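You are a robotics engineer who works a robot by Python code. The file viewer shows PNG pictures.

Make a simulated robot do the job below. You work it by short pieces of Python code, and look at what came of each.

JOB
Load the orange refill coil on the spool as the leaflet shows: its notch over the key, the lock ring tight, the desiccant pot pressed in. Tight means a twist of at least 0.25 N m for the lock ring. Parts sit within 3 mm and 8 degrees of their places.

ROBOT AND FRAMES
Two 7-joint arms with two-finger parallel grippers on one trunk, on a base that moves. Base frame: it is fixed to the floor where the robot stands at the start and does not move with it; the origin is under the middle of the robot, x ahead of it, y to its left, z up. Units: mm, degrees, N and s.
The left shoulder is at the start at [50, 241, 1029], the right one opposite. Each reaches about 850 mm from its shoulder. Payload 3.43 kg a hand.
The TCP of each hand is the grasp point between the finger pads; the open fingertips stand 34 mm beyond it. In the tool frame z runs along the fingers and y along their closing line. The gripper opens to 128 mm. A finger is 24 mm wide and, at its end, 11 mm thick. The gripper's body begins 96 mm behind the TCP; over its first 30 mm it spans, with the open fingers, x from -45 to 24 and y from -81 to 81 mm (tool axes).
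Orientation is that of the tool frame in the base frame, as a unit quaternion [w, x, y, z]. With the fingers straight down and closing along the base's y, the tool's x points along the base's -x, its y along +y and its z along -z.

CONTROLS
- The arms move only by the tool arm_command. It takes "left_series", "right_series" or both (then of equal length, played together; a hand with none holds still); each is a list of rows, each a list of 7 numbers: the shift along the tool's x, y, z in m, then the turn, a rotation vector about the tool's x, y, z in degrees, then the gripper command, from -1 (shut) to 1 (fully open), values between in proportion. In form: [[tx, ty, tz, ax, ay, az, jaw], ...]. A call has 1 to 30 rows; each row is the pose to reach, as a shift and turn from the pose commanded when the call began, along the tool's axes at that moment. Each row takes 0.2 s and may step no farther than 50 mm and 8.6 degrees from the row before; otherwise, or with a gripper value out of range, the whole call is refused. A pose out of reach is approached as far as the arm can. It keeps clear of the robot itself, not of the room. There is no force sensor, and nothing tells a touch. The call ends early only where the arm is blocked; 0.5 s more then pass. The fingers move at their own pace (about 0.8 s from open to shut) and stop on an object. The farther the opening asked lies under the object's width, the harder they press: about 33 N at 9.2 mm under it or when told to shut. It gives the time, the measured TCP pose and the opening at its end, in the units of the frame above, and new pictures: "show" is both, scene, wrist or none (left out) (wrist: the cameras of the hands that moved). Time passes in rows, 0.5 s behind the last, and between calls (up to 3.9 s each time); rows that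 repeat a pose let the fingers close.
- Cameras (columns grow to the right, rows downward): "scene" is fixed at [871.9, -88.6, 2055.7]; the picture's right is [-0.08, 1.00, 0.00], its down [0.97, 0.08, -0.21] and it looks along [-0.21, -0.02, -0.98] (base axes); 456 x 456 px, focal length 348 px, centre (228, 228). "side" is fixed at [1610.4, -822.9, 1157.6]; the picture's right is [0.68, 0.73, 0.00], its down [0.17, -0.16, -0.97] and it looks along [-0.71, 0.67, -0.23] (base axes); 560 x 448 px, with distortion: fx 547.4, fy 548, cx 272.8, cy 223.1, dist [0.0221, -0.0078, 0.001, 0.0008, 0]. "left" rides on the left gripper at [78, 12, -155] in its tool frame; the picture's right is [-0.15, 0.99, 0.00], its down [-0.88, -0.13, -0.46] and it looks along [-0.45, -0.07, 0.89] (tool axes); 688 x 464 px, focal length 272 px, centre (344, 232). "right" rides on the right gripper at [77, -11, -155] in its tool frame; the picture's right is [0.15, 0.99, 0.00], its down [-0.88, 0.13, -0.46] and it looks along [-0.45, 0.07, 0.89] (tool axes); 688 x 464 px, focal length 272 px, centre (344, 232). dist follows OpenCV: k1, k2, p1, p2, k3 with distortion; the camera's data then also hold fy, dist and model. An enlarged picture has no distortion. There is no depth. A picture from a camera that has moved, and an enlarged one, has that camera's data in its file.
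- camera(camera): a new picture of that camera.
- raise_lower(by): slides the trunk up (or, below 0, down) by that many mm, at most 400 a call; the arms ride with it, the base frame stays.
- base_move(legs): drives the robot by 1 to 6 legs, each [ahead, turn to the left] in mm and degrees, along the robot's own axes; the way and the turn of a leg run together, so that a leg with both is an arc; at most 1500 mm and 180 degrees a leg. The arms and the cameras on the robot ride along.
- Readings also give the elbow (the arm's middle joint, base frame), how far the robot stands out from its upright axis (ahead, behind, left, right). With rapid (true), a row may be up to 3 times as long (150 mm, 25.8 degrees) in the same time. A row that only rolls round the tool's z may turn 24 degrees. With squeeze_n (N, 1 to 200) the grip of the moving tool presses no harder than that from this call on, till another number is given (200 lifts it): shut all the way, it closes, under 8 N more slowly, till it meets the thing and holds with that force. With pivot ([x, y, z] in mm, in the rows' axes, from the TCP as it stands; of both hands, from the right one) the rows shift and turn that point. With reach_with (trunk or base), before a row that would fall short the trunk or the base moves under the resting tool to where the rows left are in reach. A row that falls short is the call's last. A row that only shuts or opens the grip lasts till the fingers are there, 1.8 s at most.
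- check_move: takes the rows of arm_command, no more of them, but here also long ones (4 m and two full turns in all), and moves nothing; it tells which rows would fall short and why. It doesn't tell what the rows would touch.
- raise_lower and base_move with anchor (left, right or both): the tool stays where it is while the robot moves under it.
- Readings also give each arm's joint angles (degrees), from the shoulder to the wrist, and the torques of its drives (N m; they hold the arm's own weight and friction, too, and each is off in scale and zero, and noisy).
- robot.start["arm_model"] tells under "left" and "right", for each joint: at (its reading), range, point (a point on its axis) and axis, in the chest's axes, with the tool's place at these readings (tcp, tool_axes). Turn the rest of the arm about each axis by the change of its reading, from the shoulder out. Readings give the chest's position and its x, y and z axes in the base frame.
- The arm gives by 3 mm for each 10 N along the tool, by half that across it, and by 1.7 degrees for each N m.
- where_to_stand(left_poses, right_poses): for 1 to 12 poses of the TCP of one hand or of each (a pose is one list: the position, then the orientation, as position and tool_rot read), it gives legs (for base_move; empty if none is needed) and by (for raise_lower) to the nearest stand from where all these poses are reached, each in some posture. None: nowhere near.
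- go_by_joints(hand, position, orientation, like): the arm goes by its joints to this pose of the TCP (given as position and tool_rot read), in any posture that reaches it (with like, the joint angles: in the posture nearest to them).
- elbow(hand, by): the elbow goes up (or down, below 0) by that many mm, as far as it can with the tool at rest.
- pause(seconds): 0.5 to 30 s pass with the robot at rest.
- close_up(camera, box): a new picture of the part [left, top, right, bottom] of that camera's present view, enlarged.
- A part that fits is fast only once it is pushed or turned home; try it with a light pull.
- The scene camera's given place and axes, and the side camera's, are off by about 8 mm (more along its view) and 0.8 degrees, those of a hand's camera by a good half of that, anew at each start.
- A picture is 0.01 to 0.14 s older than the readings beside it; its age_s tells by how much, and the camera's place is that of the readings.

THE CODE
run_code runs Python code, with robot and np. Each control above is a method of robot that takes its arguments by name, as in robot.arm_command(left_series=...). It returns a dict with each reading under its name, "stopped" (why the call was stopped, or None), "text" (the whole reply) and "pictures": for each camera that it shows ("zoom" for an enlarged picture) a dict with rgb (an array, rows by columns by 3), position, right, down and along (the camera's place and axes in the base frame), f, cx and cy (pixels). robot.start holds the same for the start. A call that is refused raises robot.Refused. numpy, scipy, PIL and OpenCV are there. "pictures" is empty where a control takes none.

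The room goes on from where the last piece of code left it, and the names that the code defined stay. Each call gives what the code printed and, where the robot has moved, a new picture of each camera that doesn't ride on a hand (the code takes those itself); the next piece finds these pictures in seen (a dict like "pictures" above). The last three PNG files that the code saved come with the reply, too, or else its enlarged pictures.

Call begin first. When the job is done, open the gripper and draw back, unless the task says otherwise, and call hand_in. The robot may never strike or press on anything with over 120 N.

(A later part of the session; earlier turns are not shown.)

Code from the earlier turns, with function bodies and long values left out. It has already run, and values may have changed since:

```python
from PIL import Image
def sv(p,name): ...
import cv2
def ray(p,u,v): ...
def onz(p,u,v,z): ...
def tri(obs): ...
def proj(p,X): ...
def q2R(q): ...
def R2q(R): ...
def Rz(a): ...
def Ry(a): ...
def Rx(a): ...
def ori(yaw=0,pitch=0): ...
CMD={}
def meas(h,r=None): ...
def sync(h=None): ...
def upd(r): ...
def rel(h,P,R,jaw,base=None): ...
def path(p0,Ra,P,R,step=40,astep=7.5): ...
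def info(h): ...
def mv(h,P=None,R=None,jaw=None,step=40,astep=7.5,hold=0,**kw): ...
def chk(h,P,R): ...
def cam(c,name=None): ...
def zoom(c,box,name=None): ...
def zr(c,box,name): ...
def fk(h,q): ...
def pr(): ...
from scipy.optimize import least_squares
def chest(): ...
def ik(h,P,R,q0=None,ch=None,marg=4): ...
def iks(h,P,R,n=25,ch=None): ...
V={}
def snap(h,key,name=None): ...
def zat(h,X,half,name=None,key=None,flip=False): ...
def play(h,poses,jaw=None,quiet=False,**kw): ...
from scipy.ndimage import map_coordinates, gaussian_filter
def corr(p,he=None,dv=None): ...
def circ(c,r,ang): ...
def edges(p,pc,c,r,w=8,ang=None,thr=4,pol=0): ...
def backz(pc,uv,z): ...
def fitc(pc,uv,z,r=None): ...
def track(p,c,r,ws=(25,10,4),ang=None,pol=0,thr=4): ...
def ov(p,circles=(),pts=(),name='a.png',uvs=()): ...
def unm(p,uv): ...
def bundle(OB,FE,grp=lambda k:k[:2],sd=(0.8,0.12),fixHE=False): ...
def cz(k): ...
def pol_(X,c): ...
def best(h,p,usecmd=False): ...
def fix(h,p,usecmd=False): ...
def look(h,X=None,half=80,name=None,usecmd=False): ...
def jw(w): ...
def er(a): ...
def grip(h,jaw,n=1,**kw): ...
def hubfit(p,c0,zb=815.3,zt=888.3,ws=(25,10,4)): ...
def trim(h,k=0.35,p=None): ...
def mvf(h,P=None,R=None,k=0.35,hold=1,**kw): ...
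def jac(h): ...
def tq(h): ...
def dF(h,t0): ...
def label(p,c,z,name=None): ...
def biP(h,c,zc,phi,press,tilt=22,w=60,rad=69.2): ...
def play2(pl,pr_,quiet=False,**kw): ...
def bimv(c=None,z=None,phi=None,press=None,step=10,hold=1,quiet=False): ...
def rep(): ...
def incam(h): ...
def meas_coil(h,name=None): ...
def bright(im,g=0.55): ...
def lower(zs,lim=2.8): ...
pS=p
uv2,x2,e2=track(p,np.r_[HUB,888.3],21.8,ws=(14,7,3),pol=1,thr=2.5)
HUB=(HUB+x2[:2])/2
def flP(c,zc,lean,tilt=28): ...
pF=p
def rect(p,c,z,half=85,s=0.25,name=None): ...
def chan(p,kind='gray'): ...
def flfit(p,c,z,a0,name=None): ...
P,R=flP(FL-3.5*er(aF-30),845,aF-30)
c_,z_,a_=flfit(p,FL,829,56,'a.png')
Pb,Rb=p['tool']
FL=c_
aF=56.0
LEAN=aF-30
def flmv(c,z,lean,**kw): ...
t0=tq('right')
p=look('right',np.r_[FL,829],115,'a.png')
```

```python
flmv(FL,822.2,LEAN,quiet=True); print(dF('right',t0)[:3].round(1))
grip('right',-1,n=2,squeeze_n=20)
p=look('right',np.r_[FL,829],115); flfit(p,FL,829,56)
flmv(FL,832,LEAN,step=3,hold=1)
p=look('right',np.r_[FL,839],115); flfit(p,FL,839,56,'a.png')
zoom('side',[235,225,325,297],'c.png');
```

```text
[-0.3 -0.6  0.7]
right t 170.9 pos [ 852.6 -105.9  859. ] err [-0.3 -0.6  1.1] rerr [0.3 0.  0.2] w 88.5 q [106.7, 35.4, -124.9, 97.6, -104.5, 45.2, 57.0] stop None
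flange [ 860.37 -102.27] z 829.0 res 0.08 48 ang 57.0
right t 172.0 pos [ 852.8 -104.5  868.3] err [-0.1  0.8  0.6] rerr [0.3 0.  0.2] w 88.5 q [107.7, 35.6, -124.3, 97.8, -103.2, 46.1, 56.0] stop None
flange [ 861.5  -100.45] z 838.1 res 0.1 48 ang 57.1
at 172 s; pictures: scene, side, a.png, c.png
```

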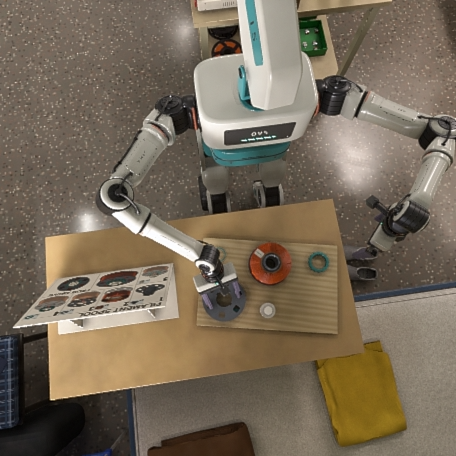

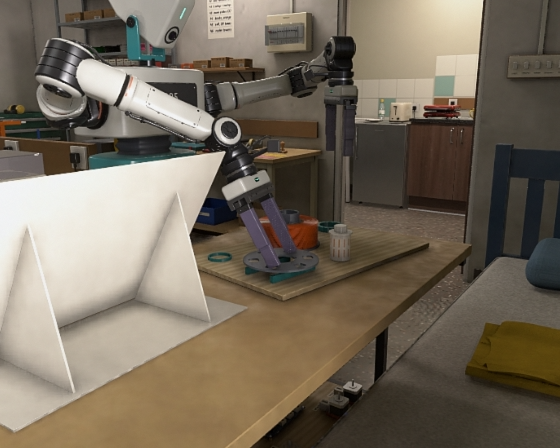

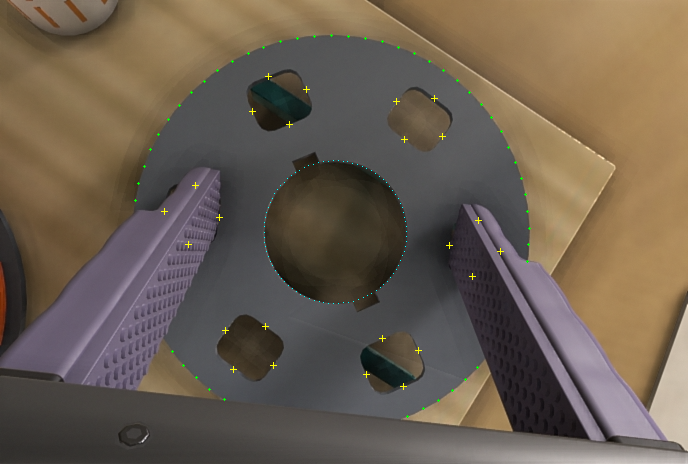

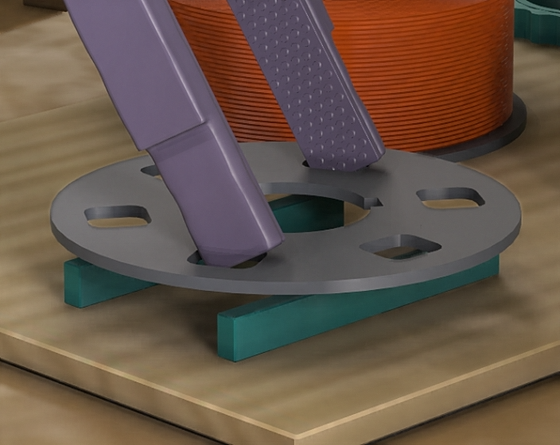

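```python
upd(robot.pause(seconds=3))
p=look('right',np.r_[FL,839],115); flfit(p,FL,839,56)
print('lug',pol_(onz(corr(pS),279,154,872),HUB))
flmv(FL,912,LEAN,step=12,quiet=True)
p=look('right',np.r_[FL,919],115); flfit(p,FL,919,56)
LEAN2=114.9
flmv(HUB,912,LEAN2,step=10,astep=4,quiet=True)
flmv(HUB,895,LEAN2,step=6,hold=1)
p=look('right',np.r_[HUB,901],115,usecmd=True); c_,z_,a_=flfit(p,HUB,901,146,'a.png')
p=look('right',np.r_[HUB,895],55,usecmd=True)
q=dict(p); q['rgb']=bright(p['rgb']); ov(q,[(np.r_[c_,z_],27),(np.r_[HUB,888.3],21.8),(np.r_[HUB,888.3],26.5)],name='b.png')
zoom('side',[240,180,350,270],'c.png');
```

```text
flange [ 861.71 -100.56] z 837.9 res 0.1 48 ang 57.0
lug (30.0, 145.3)
flange [ 861.16 -101.44] z 918.8 res 0.07 49 ang 57.0
right t 182.9 pos [731.9  39.6 931.1] err [-0.6 -2.8  0.4] rerr [ 0.3 -0.   0.1] w 88.4 q [97.4, 23.5, -99.4, 81.2, -60.4, 65.8, -51.7] stop None
flange [728.71  50.1 ] z 900.3 res 0.09 50 ang 145.8
at 183 s; pictures: scene, side, a.png, b.png, c.png
```

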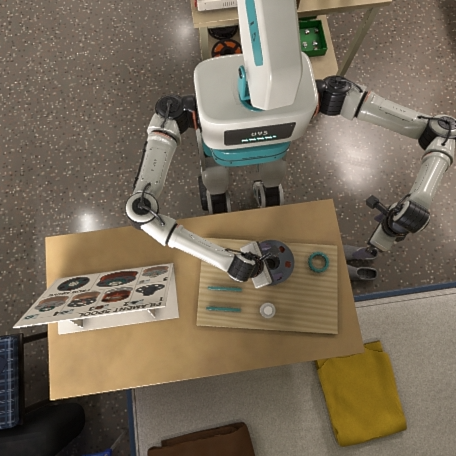

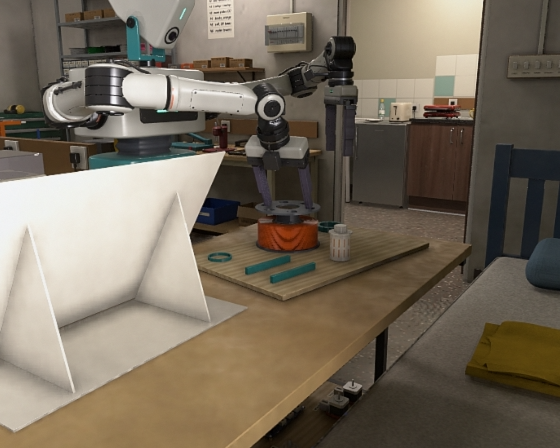

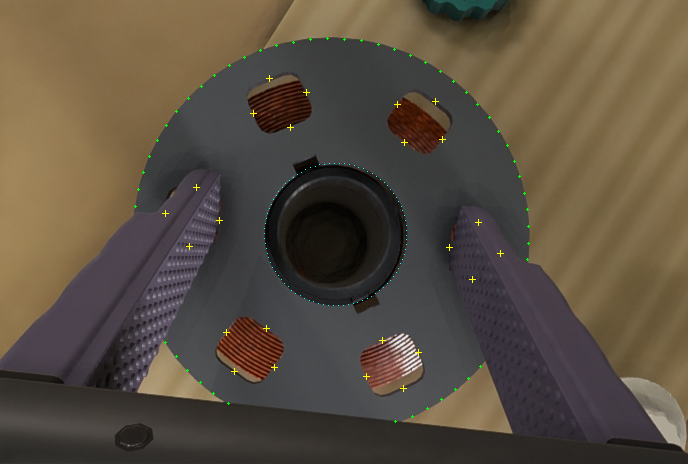

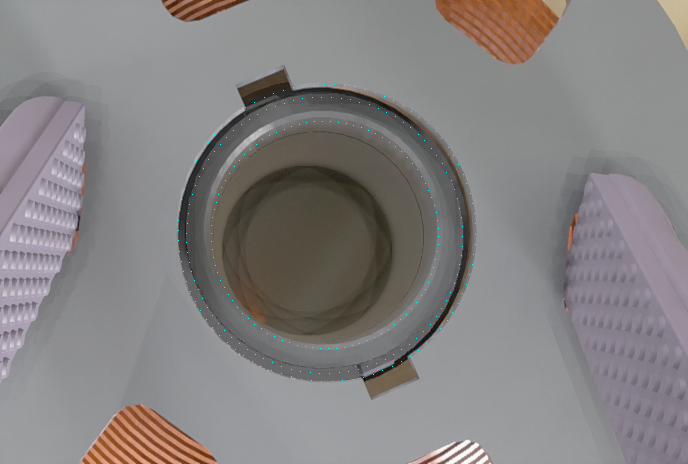

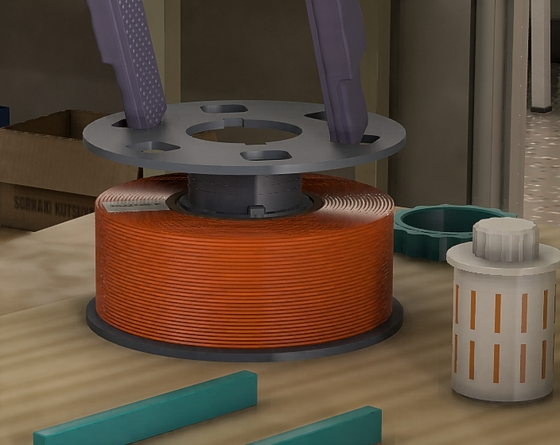

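```python
def relfit(zf,name=None):
    p=look('right',np.r_[HUB,zf],55,usecmd=True)
    q=dict(p); q['rgb']=bright(p['rgb'])
    pw=look('right',np.r_[HUB,zf],115,usecmd=True); c,z,a=flfit(pw,HUB,zf,146)
    uv,x,e=track(q,np.r_[c,z],27,ws=(4,3),pol=1,thr=3)
    uv2,x2,e2=track(q,np.r_[HUB,888.3],21.3,ws=(10,6,4),pol=1,thr=2)
    uv3,x3,e3=track(q,np.r_[x2[:2],888.3],26.2,ws=(5,3),pol=-1,thr=3)
    print('hole',x.round(2),round(e,2),len(uv),'bore',x2.round(2),round(e2,2),len(uv2),'neck',x3.round(2),round(e3,2),len(uv3))
    if name: ov(q,uvs=[uv,uv2,uv3],name=name)
    return x[:2],x2[:2],x3[:2]
a,b,c=relfit(900.3)
TG=HUB+(b-a); print(b-a,c-a)
flmv(TG,889,LEAN2,step=3,hold=1)
a,b,c=relfit(894.3,'a.png'); print(b-a,c-a)
```

```text
flange [728.7   50.13] z 900.3 res 0.09 50 ang 145.8
hole [728.55  49.58  26.67] 0.06 58 bore [728.06  51.02  21.81] 0.03 67 neck [728.05  51.18  26.35] 0.04 60
[-0.49153079  1.43893541] [-0.50381566  1.59618627]
right t 183.8 pos [732.1  41.9 926.4] err [ 0.1 -2.   1.7] rerr [ 0.3 -0.   0.1] w 88.4 q [96.9, 23.2, -99.6, 81.0, -60.8, 65.3, -51.7] stop None
flange [728.76  51.54] z 895.3 res 0.09 51 ang 145.8
hole [728.7   51.07  26.73] 0.05 58 bore [728.24  51.04  21.89] 0.01 72 neck [728.24  51.25  26.42] 0.05 54
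[-0.46146865 -0.03555389] [-0.46337541  0.17459486]
at 184 s; pictures: scene, side, a.png
```

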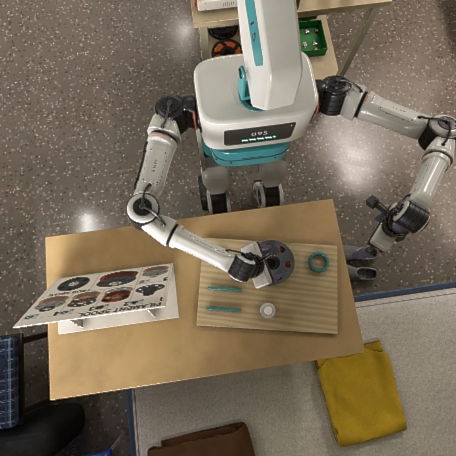

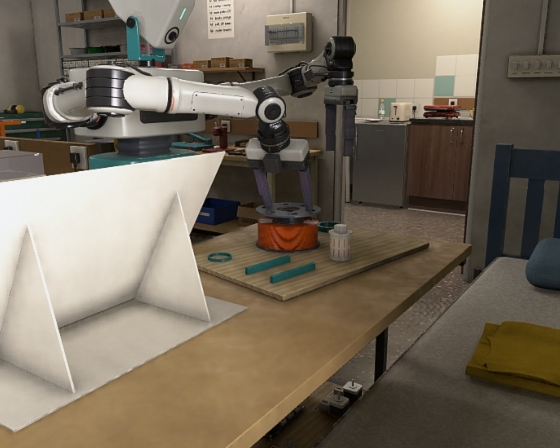

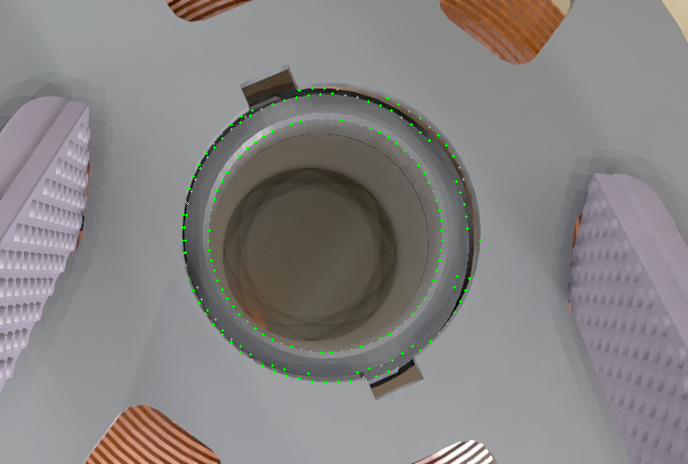

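```python
TG=TG+[-0.45,0.05]
def flin():
    p=look('right'); P,R=p['tool']; q=chan(p)
    c0=P+R@np.array([-12,0,34.]); c=c0[:2]+3.5*er(LEAN2); z=c0[2]+6
    uv=edges(q,corr(p),np.r_[c,z],75,w=5,pol=-1); uv=unm(p,uv)
    x,e=fitc(corr(p),uv,z); return (x[:2]-c).round(1),round(x[2],2),round(e,2)
flmv(TG,888,LEAN2,quiet=True); t0=tq('right'); b0=flin(); print(b0)
for z in (886,884,882,880,878,875,872):
    flmv(TG,z,LEAN2,quiet=True); f=dF('right',t0); b=flin(); print(z,(meas('right')[0]-CMD['right'][0]).round(1),f[:3].round(1),b)
    if f[2]>3 or abs(b[1]-b0[1])>0.5: break
p=look('right',np.r_[HUB,880],60); Image.fromarray(bright(p['rgb'])).save('a.png')
zoom('side',[240,180,350,270],'c.png');
```

```text
(array([0.5, 0.7]), np.float64(74.41), np.float64(0.15))
886 [ 0.3 -0.8 -0.7] [-2.5 -3.   0.1] (array([0.5, 0.7]), np.float64(74.4), np.float64(0.11))
884 [ 0.2 -0.8  1.2] [-3.8 -4.2  4.9] (array([0.5, 0.7]), np.float64(74.43), np.float64(0.19))
at 185 s; pictures: scene, side, a.png, c.png
```

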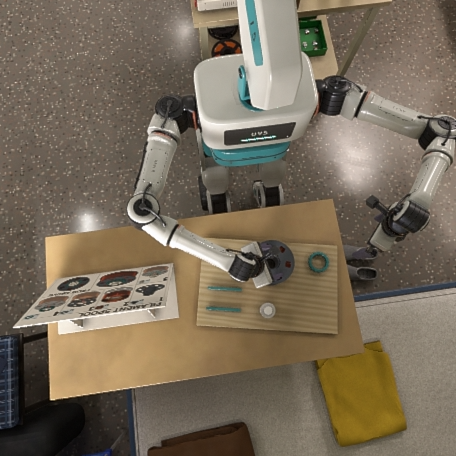

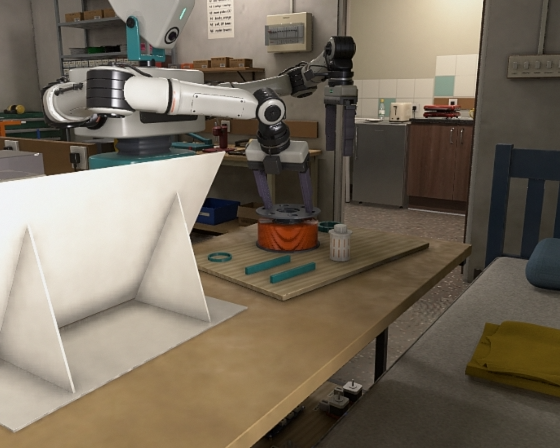

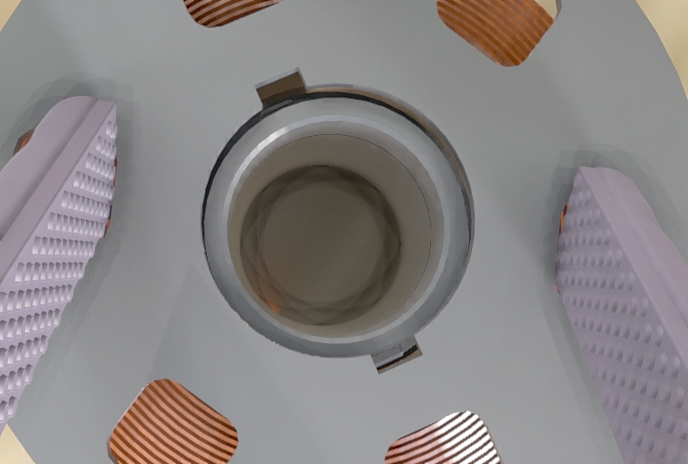

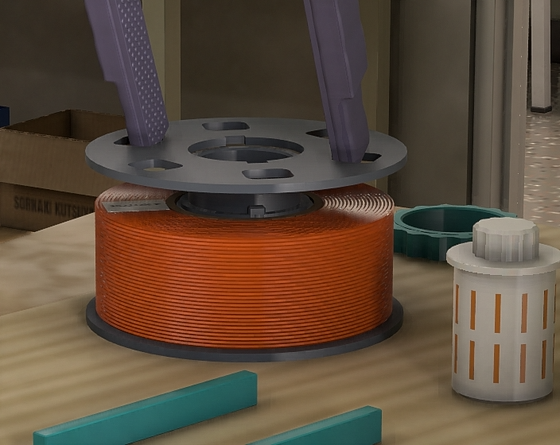

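```python
flmv(TG,887.5,LEAN2,hold=1); print(dF('right',t0)[:3].round(1))
a,b,c=relfit(893.3,'a.png'); print(b-a,c-a)
zoom('side',[240,180,350,270],'c.png');
```

```text
right t 185.8 pos [730.   43.3 923.9] err [-1.5 -0.6  0.7] rerr [ 0.3 -0.   0.1] w 88.4 q [96.7, 23.1, -99.7, 81.2, -61.0, 65.1, -51.5] stop None
[-1.2 -0.1 -1.1]
flange [727.42  52.36] z 893.1 res 0.1 50 ang 145.8
hole [727.56  52.37  27.08] 0.11 57 bore [728.01  51.07  21.87] 0.0 72 neck [727.78  51.38  26.24] 0.06 49
[ 0.45319224 -1.30305435] [ 0.22142161 -0.9945801 ]
at 186 s; pictures: scene, side, a.png, c.png
```

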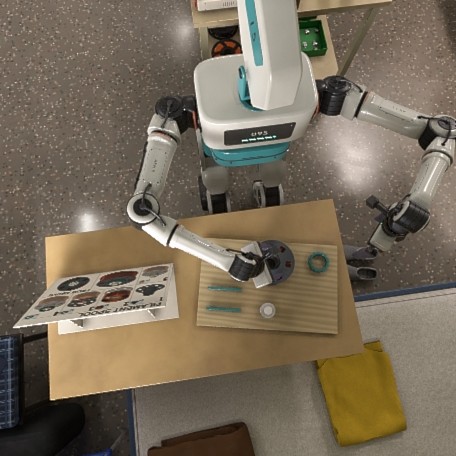

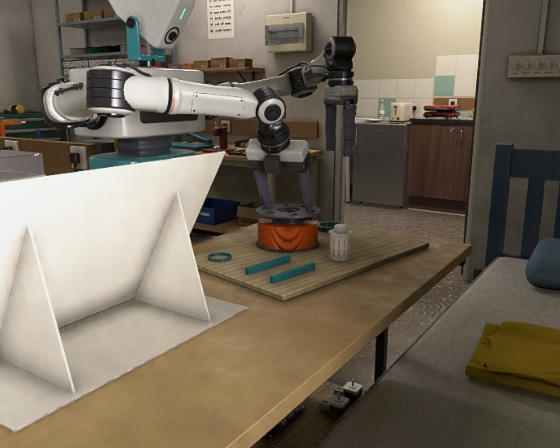

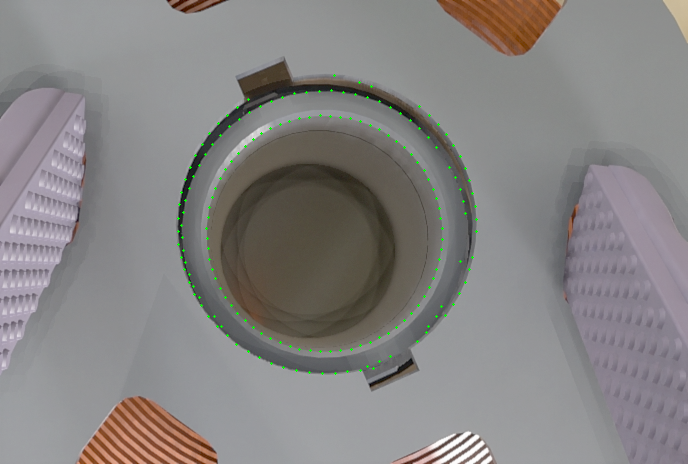

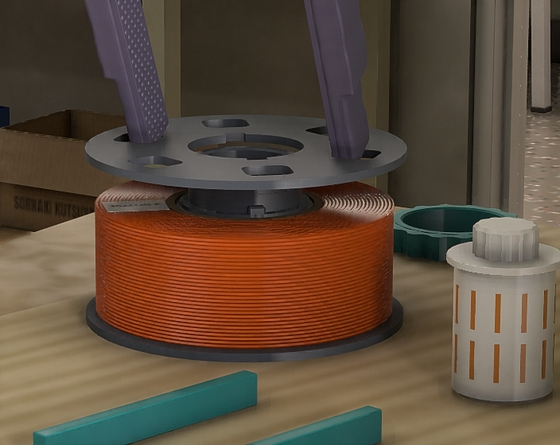

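```python
d=((b-a)+(c-a))/2
for i in range(4):
    TG=TG+d; flmv(TG,887,LEAN2,hold=1,quiet=True)
    a,b,c=relfit(892.8); d=((b-a)+(c-a))/2; print(d)
    if np.linalg.norm(d)<0.3: break
t0=tq('right')
for z in (885.5,884,882.5,881,879):
    flmv(TG,z,LEAN2,quiet=True); f=dF('right',t0); b=flin(); print(z,(meas('right')[0]-CMD['right'][0]).round(1),f[:3].round(1),b)
    if f[2]>3 or abs(b[1]-b0[1])>0.5: break
p=look('right',np.r_[HUB,885],60); Image.fromarray(bright(p['rgb'])).save('a.png')
zoom('side',[240,180,350,270],'c.png');
```

```text
flange [728.57  51.72] z 892.6 res 0.1 51 ang 145.8
hole [728.66  51.78  27.12] 0.08 63 bore [729.1   51.47  21.82] 0.03 72 neck [729.02  51.62  26.3 ] 0.04 56
[ 0.40140929 -0.22873788]
flange [728.99  51.33] z 892.6 res 0.1 51 ang 145.8
hole [728.98  50.91  26.8 ] 0.06 60 bore [728.52  51.11  21.85] 0.01 72 neck [728.51  51.28  26.36] 0.04 62
[-0.46654497  0.28548148]
flange [728.93  51.68] z 893.3 res 0.1 50 ang 145.8
hole [729.1   51.67  27.11] 0.11 57 bore [728.52  51.27  21.83] 0.01 72 neck [728.45  51.45  26.33] 0.03 61
[-0.61670627 -0.30749446]
flange [727.57  51.06] z 893.2 res 0.08 50 ang 145.8
hole [727.67  51.11  27.13] 0.08 64 bore [728.3   50.66  21.82] 0.02 71 neck [728.23  50.84  26.32] 0.04 55
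[ 0.5879248  -0.36458956]
885.5 [-1.2 -0.6  0.9] [ 0.2 -1.7  1.5] (array([0.5, 0.6]), np.float64(74.39), np.float64(0.18))
884 [-0.4 -0.5  1.8] [2.8 1.5 1.8] (array([0.6, 0.7]), np.float64(74.4), np.float64(0.16))
882.5 [-0.4 -0.5  3.3] [-0.4 -1.9  6.4] (array([0.6, 0.7]), np.float64(74.39), np.float64(0.13))
at 189 s; pictures: scene, side, a.png, c.png
```

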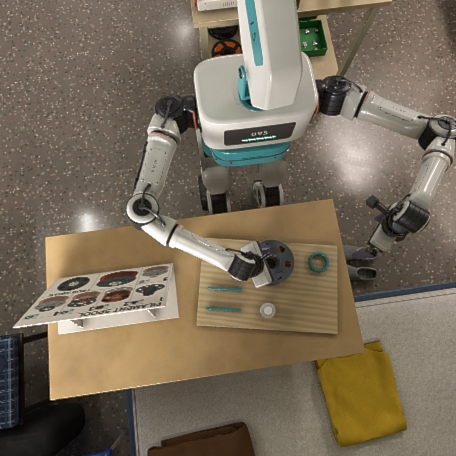

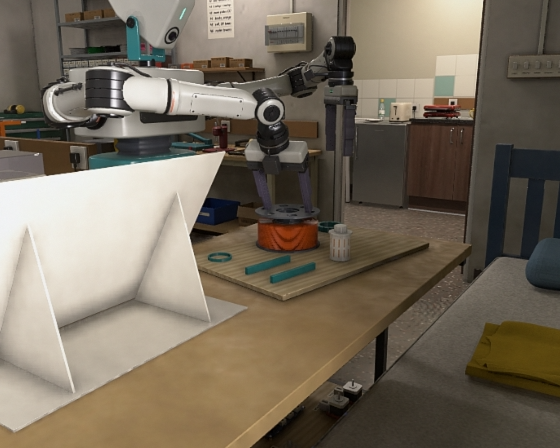

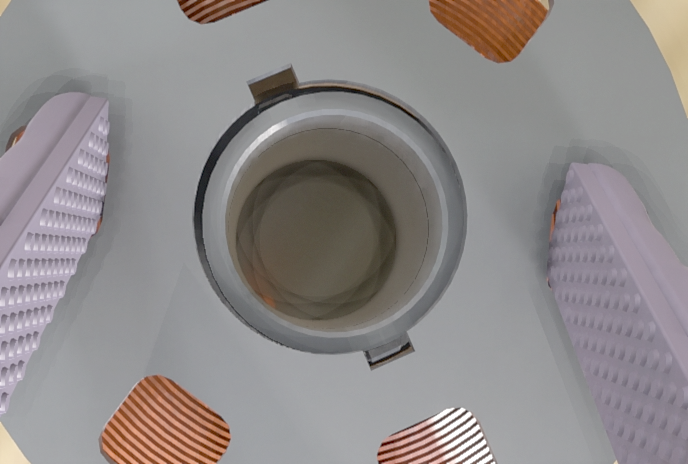

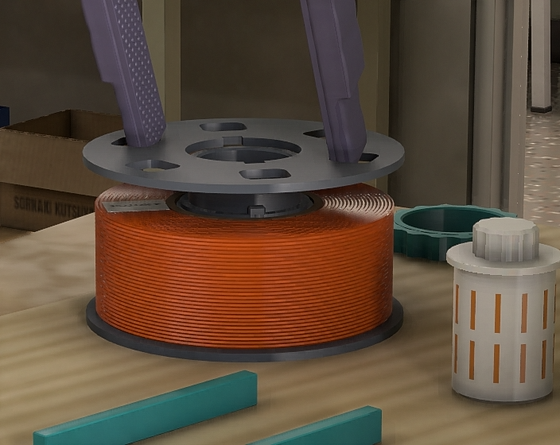

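```python
TG=TG+[0.8,-0.3]
ps=[flP(TG+rr*er(a)-3.5*er(LEAN2),z,LEAN2) for rr,a,z in [(0,0,884.5)]+[(0.6,-20+45*i,884) for i in range(9)]+[(0,0,883.5)]]
play('right',ps); print(dF('right',t0)[:3].round(1))
p=look('right',np.r_[HUB,885],60); Image.fromarray(bright(p['rgb'])).save('a.png')
zoom('side',[255,185,325,241],'c.png');
```

```text
right t 191.3 pos [731.   40.9 919.3] err [-1.  -1.3  0.1] rerr [ 0.3  0.  -0.1] w 88.4 q [96.2, 23.5, -99.7, 81.4, -61.3, 64.8, -51.8] stop None
[ 0.1 -0.9  1.1]
at 191 s; pictures: scene, side, a.png, c.png
```

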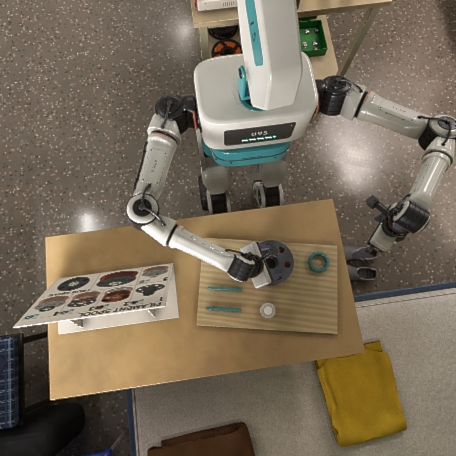

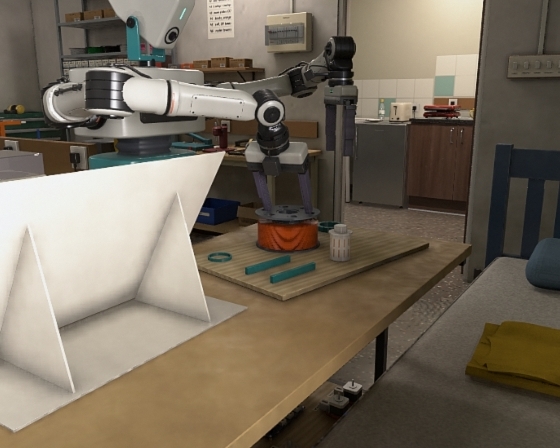

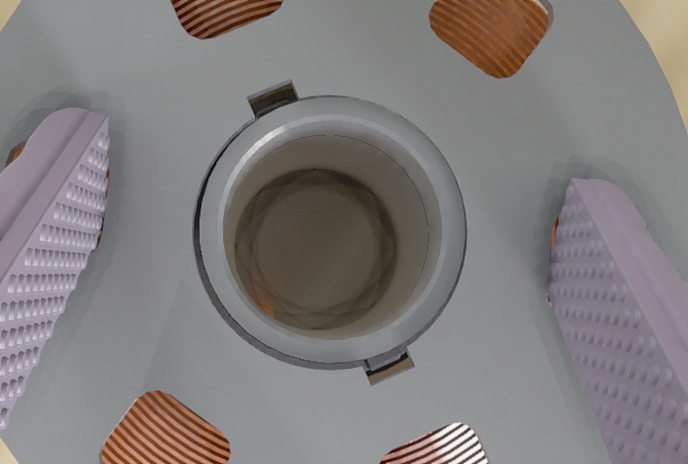

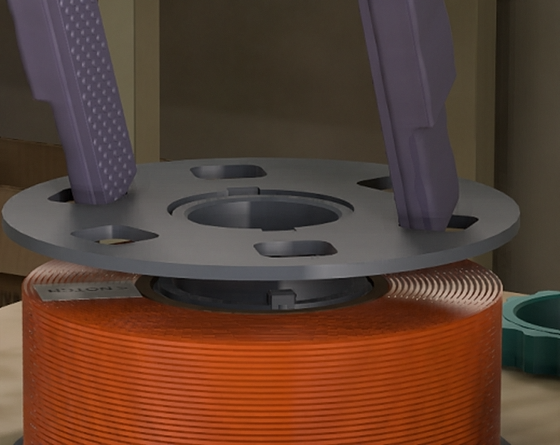

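```python
for z in (881,878,875,873,871,869.5,868,866.5):
    flmv(TG,z,LEAN2,quiet=True); f=dF('right',t0); b=flin(); print(z,(meas('right')[0]-CMD['right'][0]).round(1),f[:3].round(1),b)
    if f[2]>3.5 or abs(b[1]-b0[1])>0.5: break
p=look('right',np.r_[HUB,875],60); Image.fromarray(bright(p['rgb'])).save('a.png')
zoom('side',[250,192,330,256],'c.png');
```

```text
881 [-1.4 -0.4  1.3] [ 0.3 -1.7  1.6] (array([0.5, 0.7]), np.float64(74.38), np.float64(0.14))
878 [-0.8 -1.1 -0.6] [2.2 0.1 1.3] (array([0.5, 0.6]), np.float64(74.39), np.float64(0.12))
875 [-0.9 -1.6  1.2] [ 0.6 -1.6  1.2] (array([0.5, 0.6]), np.float64(74.39), np.float64(0.15))
873 [-0.1 -1.3 -0.2] [2.5 0.1 1.2] (array([0.5, 0.6]), np.float64(74.36), np.float64(0.14))
871 [-1.1  0.4 -0.4] [ 2.6 -0.1  0.9] (array([0.5, 0.6]), np.float64(74.38), np.float64(0.13))
869.5 [-0.5 -0.8  1.2] [ 0.6 -1.3  1. ] (array([0.6, 0.6]), np.float64(74.38), np.float64(0.13))
868 [ 0.2 -0.8  0.4] [ 1.  -0.9  1.4] (array([0.6, 0.6]), np.float64(74.39), np.float64(0.12))
866.5 [-0.7  0.4  0.8] [-0.4 -1.9  2.3] (array([0.6, 0.6]), np.float64(74.36), np.float64(0.11))
at 196 s; pictures: scene, side, a.png, c.png
```

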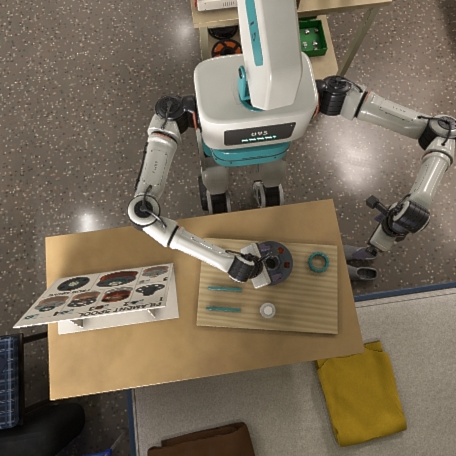

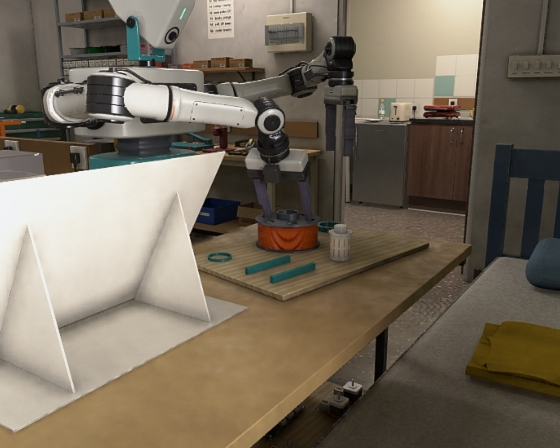

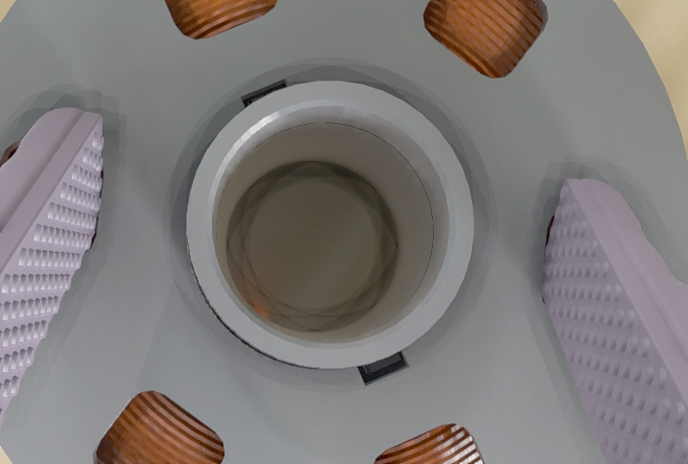

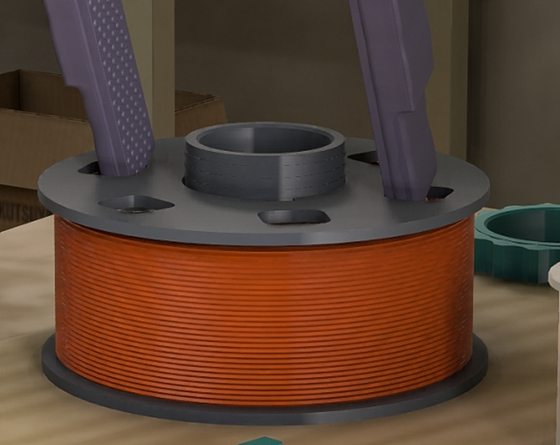

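```python
grip('right',jw(94),n=3)
flmv(TG,880,LEAN2,step=4,quiet=True)
flmv(TG,930,LEAN2,step=20,hold=1); trim('right',0.4,cam('right'))
p=look('right',np.r_[HUB,873],85,usecmd=True); c_,z_,a_=flfit(p,HUB,873,146)
p=look('right',np.r_[HUB,875],45,usecmd=True); Image.fromarray(bright(p['rgb'])).save('a.png')
uv2,x2,e2=track(p,np.r_[HUB,888.3],21.8,ws=(10,6,3),pol=1,thr=2.5); print(x2,e2)
zoom('side',[250,195,330,259],'c.png');
```

```text
right t 196.7 pos [731.4  42.2 903. ] err [-0.6 -0.   0.8] rerr [ 0.3 -0.   0.1] w 96.1 q [94.6, 23.3, -100.2, 81.1, -62.2, 63.6, -52.4] stop None
right t 199.1 pos [730.9  39.9 965.3] err [-1.1 -2.3 -0.4] rerr [0.1 0.2 0.1] w 93.6 q [100.0, 23.5, -97.7, 80.8, -58.9, 69.0, -50.6] stop None
flange [728.01  50.41] z 871.1 res 0.08 56 ang 145.8
[727.8661322   50.81784432  21.84686557] 0.026381362478680614
at 199 s; pictures: scene, side, a.png, c.png
```

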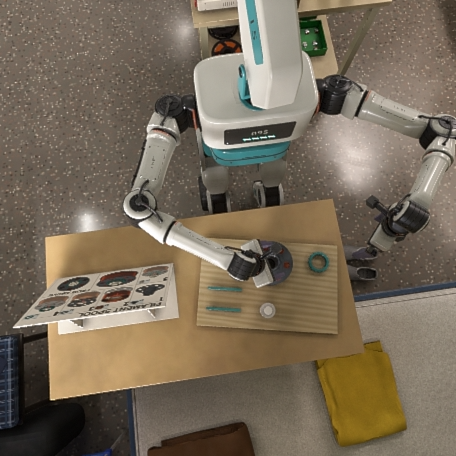

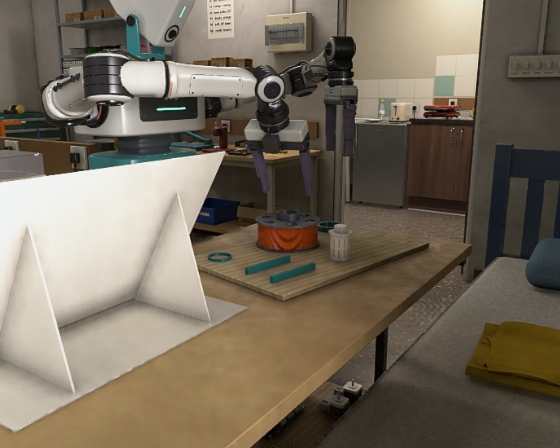

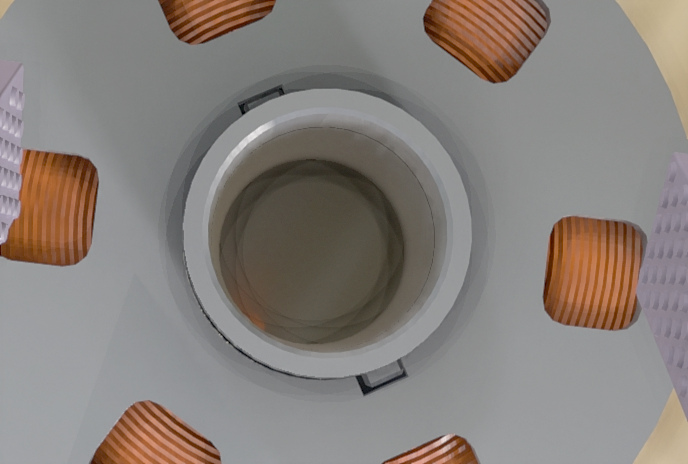

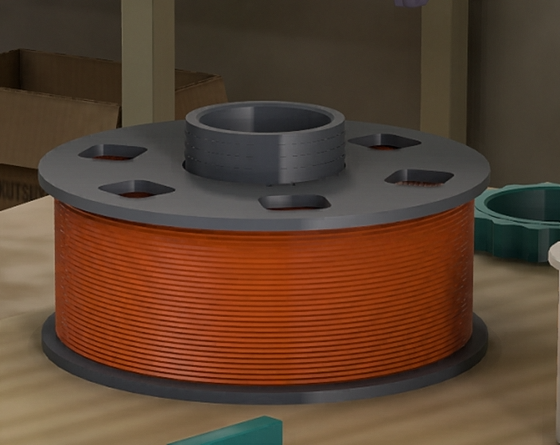

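```python
HUB=np.array([728.3,50.9])
mvf('right',[700,-130,1010],quiet=True)
LR=np.array([703.,226.])
mvf('left',[690,250,990],ori(160),jaw=jw(95),quiet=True)
mvf('left',np.r_[LR,915],ori(265),hold=2)
p=look('left',np.r_[LR,824],55,'a.png',usecmd=True); pR=p
Image.fromarray(np.hstack([rect(pR,LR,825,45,0.15),rect(V['L7r'],LR,825,45,0.15)])).save('b.png')
zoom('side',[305,207,365,255],'c.png');
```

```text
left t 207.0 pos [704.2 225.1 915.4] err [ 1.2 -0.9  0.4] rerr [ 0.2 -0.   0.1] w 94.4 q [102.2, 36.3, -104.3, 89.6, -80.2, 83.3, 124.5] stop None
at 207 s; pictures: scene, side, a.png, b.png, c.png
```

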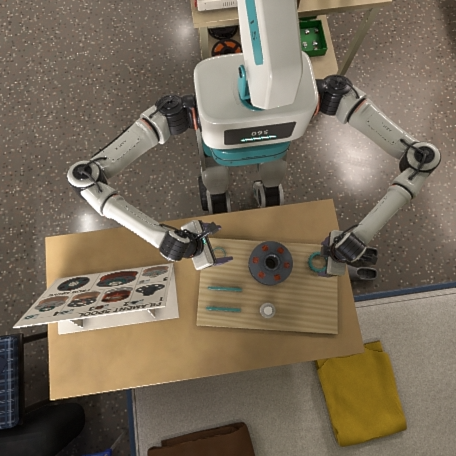

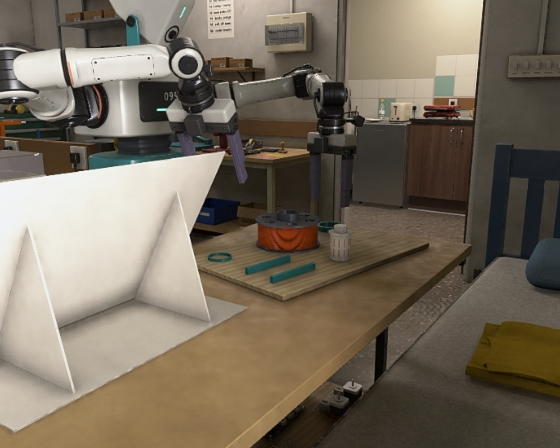

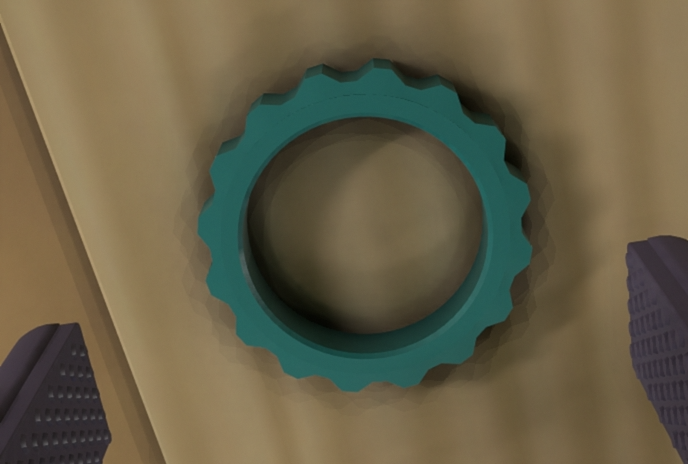

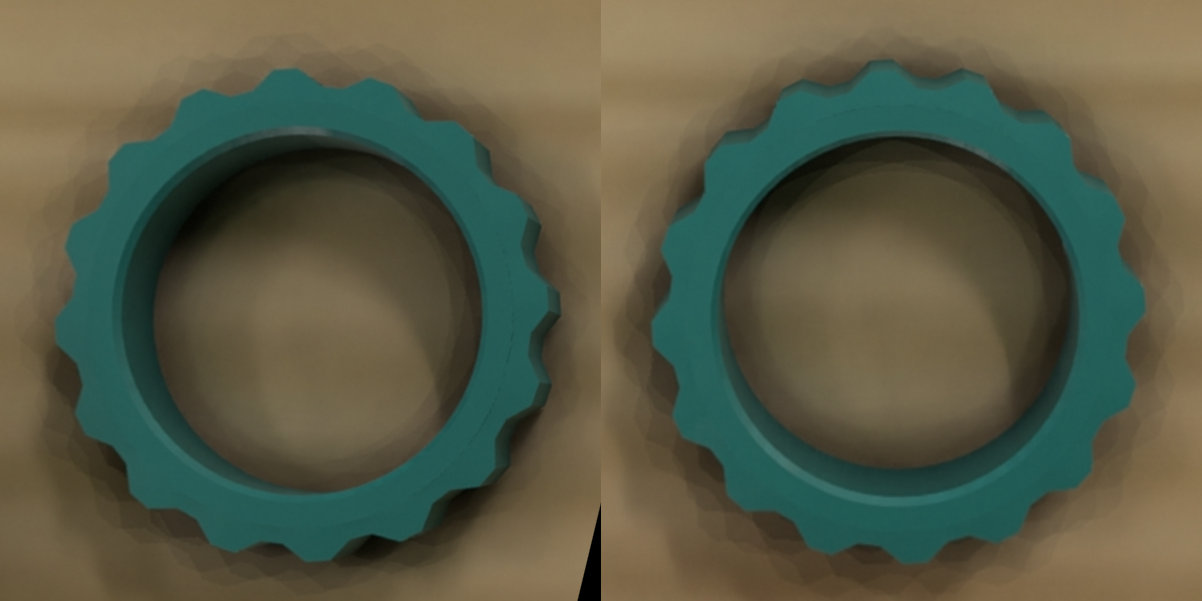

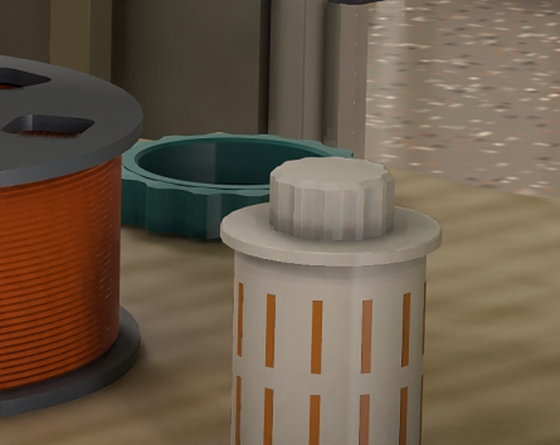

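```python
LR=np.array([705.3,226.1]); YAW=284.65
mvf('left',np.r_[LR,872],ori(YAW),jaw=jw(88),step=20)
def ringfit(p,c,z):
    q=dict(p); f=p['rgb'].astype(float); q['rgb']=np.repeat(np.clip(128+200*(f[...,1]-f[...,0])/(f.sum(2)/3+8)*0.5,0,255)[...,None],3,2); q.pop('sm',None)
    return q
p=look('left',np.r_[LR,824.5],70,usecmd=True); ov(p,[(np.r_[LR,824.5],28.3),(np.r_[LR,824.5],37)],name='a.png')
mv('left',np.r_[LR,853],step=6,quiet=True); t0=tq('left')
mv('left',np.r_[LR,848],step=2.5,hold=1); print(dF('left',t0).round(1))
grip('left',-1,n=2,squeeze_n=15)
mv('left',np.r_[LR,862],step=5,hold=1)
p=look('left',np.r_[LR,838],70,usecmd=True); P,R=p['tool']; ov(p,[(P+[0,0,-23.5],28.3),(P+[0,0,-23.5],37)],name='b.png');
```

```text
left t 208.3 pos [707.  225.6 871.6] err [ 1.7 -0.5 -0.4] rerr [ 0.1  0.2 -0.3] w 88.4 q [98.3, 35.4, -106.6, 88.6, -82.8, 78.8, 143.6] stop None
left t 210.1 pos [707.  225.1 848.8] err [ 1.7 -1.   0.8] rerr [ 0.1  0.1 -0.2] w 88.4 q [96.0, 35.1, -107.4, 88.3, -84.5, 76.5, 143.9] stop None
[ 0.7 -0.3  0.4  0.1  0.1  0. ]
left t 211.7 pos [707.  225.2 848.6] err [ 1.7 -0.9  0.6] rerr [ 0.1  0.1 -0. ] w 73.1 q [96.0, 35.1, -107.4, 88.3, -84.6, 76.5, 144.0] stop None
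left t 212.7 pos [704.9 226.  861.3] err [-0.4 -0.1 -0.7] rerr [ 0.1  0.1 -0. ] w 73.1 q [97.2, 35.4, -106.7, 88.7, -83.7, 78.0, 143.9] stop None
at 213 s; pictures: scene, side, a.png, b.png
```

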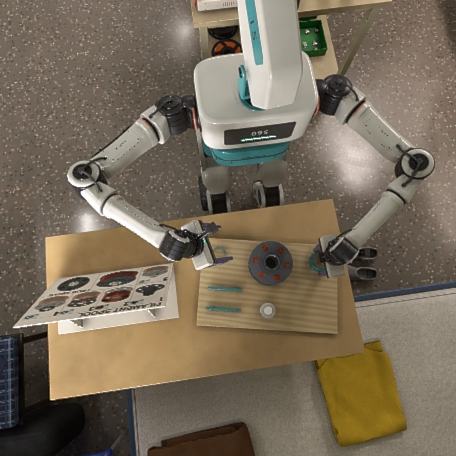

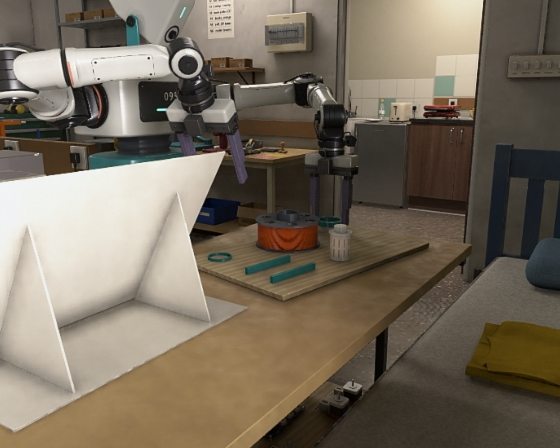

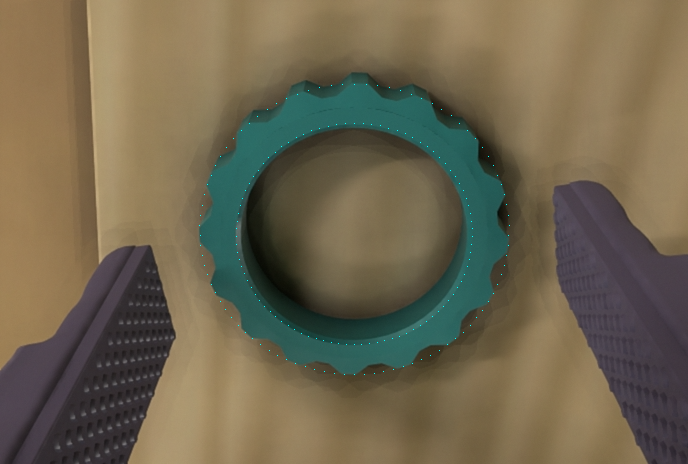

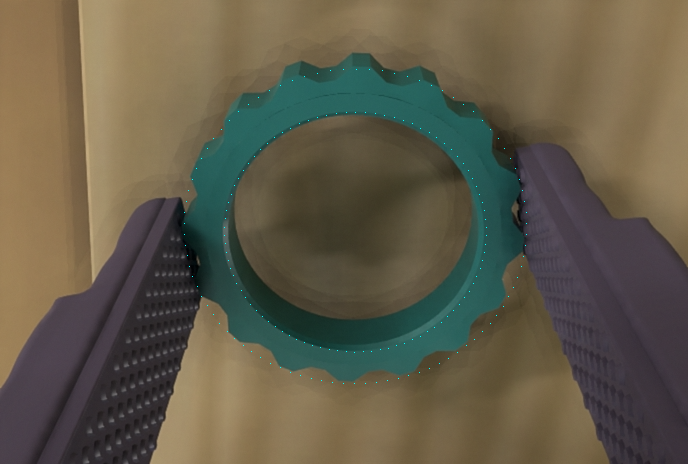

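```python
def holdP(a,z,ang=-105,tilt=63):
    R=ori(ang,-tilt); return np.r_[HUB+a*er(ang),z]-R@np.array([-12,0,34.]),R
P,R=holdP(66,872); print(P.round(0),R[:,2].round(2),R[:,0].round(2),ik('right',P,R))
P,R=holdP(100,905)
chk('right',P,R)
mvf('right',P+[0,0,40],R,jaw=jw(40),quiet=True,squeeze_n=200); mvf('right',P,R)
mvf('left',np.r_[LR,945],step=25,quiet=True)
mvf('left',np.r_[HUB,945],step=20,quiet=True)
mvf('left',np.r_[HUB,932],step=6)
def ringrel(name=None,zt=888.3):
    P,R=meas('left'); p=look('left',P+[0,0,-30],60,usecmd=True); P,R=p['tool']
    q=dict(p); q['rgb']=bright(p['rgb'],0.7)
    yaw=np.degrees(np.arctan2(-R[1,0],-R[0,0]))
    zr_=P[2]-23.5
    g=ringfit(p,None,None)
    # near side: top inner edge (r 27, 1.3 under the top); far side: lower inner edge
    uvn=edges(g,corr(p),np.r_[P[:2],zr_-1.3],27,w=9,ang=yaw+180+np.arange(-60,61,4.),pol=1)
    uvf=edges(g,corr(p),np.r_[P[:2],zr_-11.7],27,w=9,ang=yaw+np.arange(-60,61,4.),pol=1)
    X=np.r_[backz(corr(p),uvn,zr_-1.3),backz(corr(p),uvf,zr_-11.7)][:,:2]
    s=least_squares(lambda x:np.linalg.norm(X-x[:2],axis=1)-x[2],np.r_[P[:2],27],loss='cauchy',f_scale=0.2).x
    uv2=edges(q,corr(p),np.r_[HUB,zt],21.8,w=10,ang=yaw+180+np.arange(-120,121,4.),pol=1,thr=2)
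    x2,e2=fitc(corr(p),uv2,zt,r=21.8)
    uv2=edges(q,corr(p),np.r_[x2[:2],zt],21.8,w=4,ang=yaw+180+np.arange(-120,121,4.),pol=1,thr=2)
    x2,e2=fitc(corr(p),uv2,zt,r=21.8)
    print('ring-tcp',(s[:2]-P[:2]).round(2),round(s[2],2),'ring',s[:2].round(2),'hub',x2[:2].round(2),round(e2,2),len(uv2))
    if name: ov(q,[(np.r_[x2[:2],zt],26.3)],uvs=[uvn,uvf,uv2],name=name)
    return x2[:2]-s[:2]
d=ringrel('a.png'); print(d)
look('right',np.r_[HUB,890],60,'b.png');
```

```text
[705. -37. 898.] [ 0.23  0.86 -0.45] [0.12 0.44 0.89] (array([  63.,   62.,  -85.,  122., -105.,   18.,   -6.]), 0.0)
every row is in reach
right t 215.7 pos [695.7 -68.2 930.5] err [-0.3  1.5 -0.6] rerr [-0.1 -0.3 -0.1] w 39.7 q [91.4, 68.8, -111.3, 127.0, -89.3, 11.1, -13.8] stop None
left t 220.0 pos [728.5  50.2 932.3] err [ 0.2 -0.7  0.3] rerr [ 0.1 -0.  -0.1] w 73.1 q [103.2, 9.7, -102.0, 77.1, -75.3, 83.8, 157.4] stop None
ring-tcp [-0.38  0.34] 26.74 ring [727.81  51.36] hub [726.36  51.25] 0.12 58
[-1.45067978 -0.10809524]
at 220 s; pictures: scene, side, a.png, b.png
```

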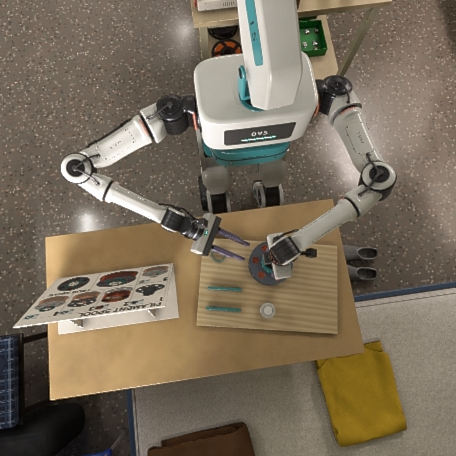

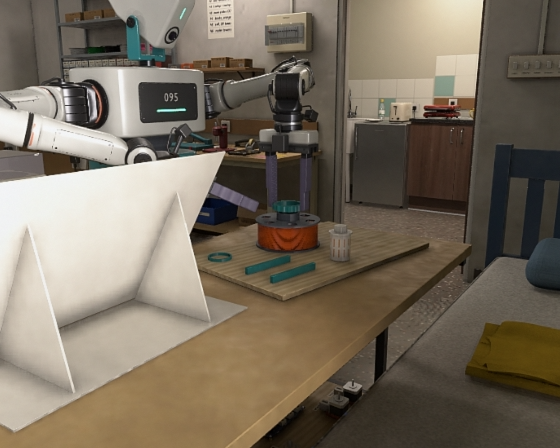

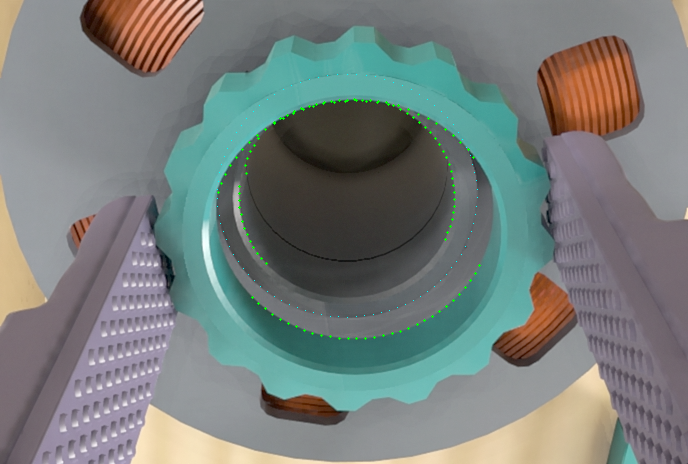

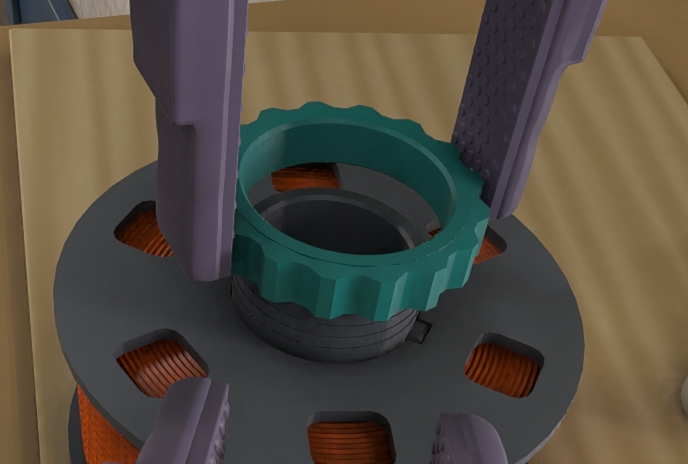

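```python
TR=CMD['left'][0][:2]+d
mv('left',np.r_[TR,928],hold=1,quiet=True); d=ringrel(); print(d)
TR=TR+0.6*d
mv('left',np.r_[TR,927],hold=1,quiet=True); t0=tq('left')
for z in np.arange(925.5,911,-1.5):
    mv('left',np.r_[TR,z],quiet=True); f=dF('left',t0); print(z,(meas('left')[0]-CMD['left'][0]).round(1),f[:3].round(1))
    if f[2]>4: break
d=ringrel('a.png'); print(d)
zoom('side',[255,185,325,241],'c.png');
```

```text
ring-tcp [-0.36  0.34] 26.77 ring [726.39  51.51] hub [726.3   51.75] 0.05 59
[-0.09046621  0.24301089]
925.5 [-0.1 -1.1 -0.1] [-2.8  0.9 -0.7]
924.0 [ 1.4 -1.  -1.6] [ 0.1  0.1 -0.7]
922.5 [ 0.2 -1.2  0.4] [-1.5  0.8 -0.4]
921.0 [ 2.2 -1.   0.8] [-1.4  0.4 -0.1]
919.5 [ 2.2 -1.   2.3] [-2.5  1.5  3.7]
918.0 [ 2.2 -1.   3.7] [-1.6  1.3  7.7]
ring-tcp [-0.36 -0.05] 27.09 ring [726.86  50.63] hub [726.73  51.81] 0.06 61
[-0.12753381  1.17734468]
at 224 s; pictures: scene, side, a.png, c.png
```

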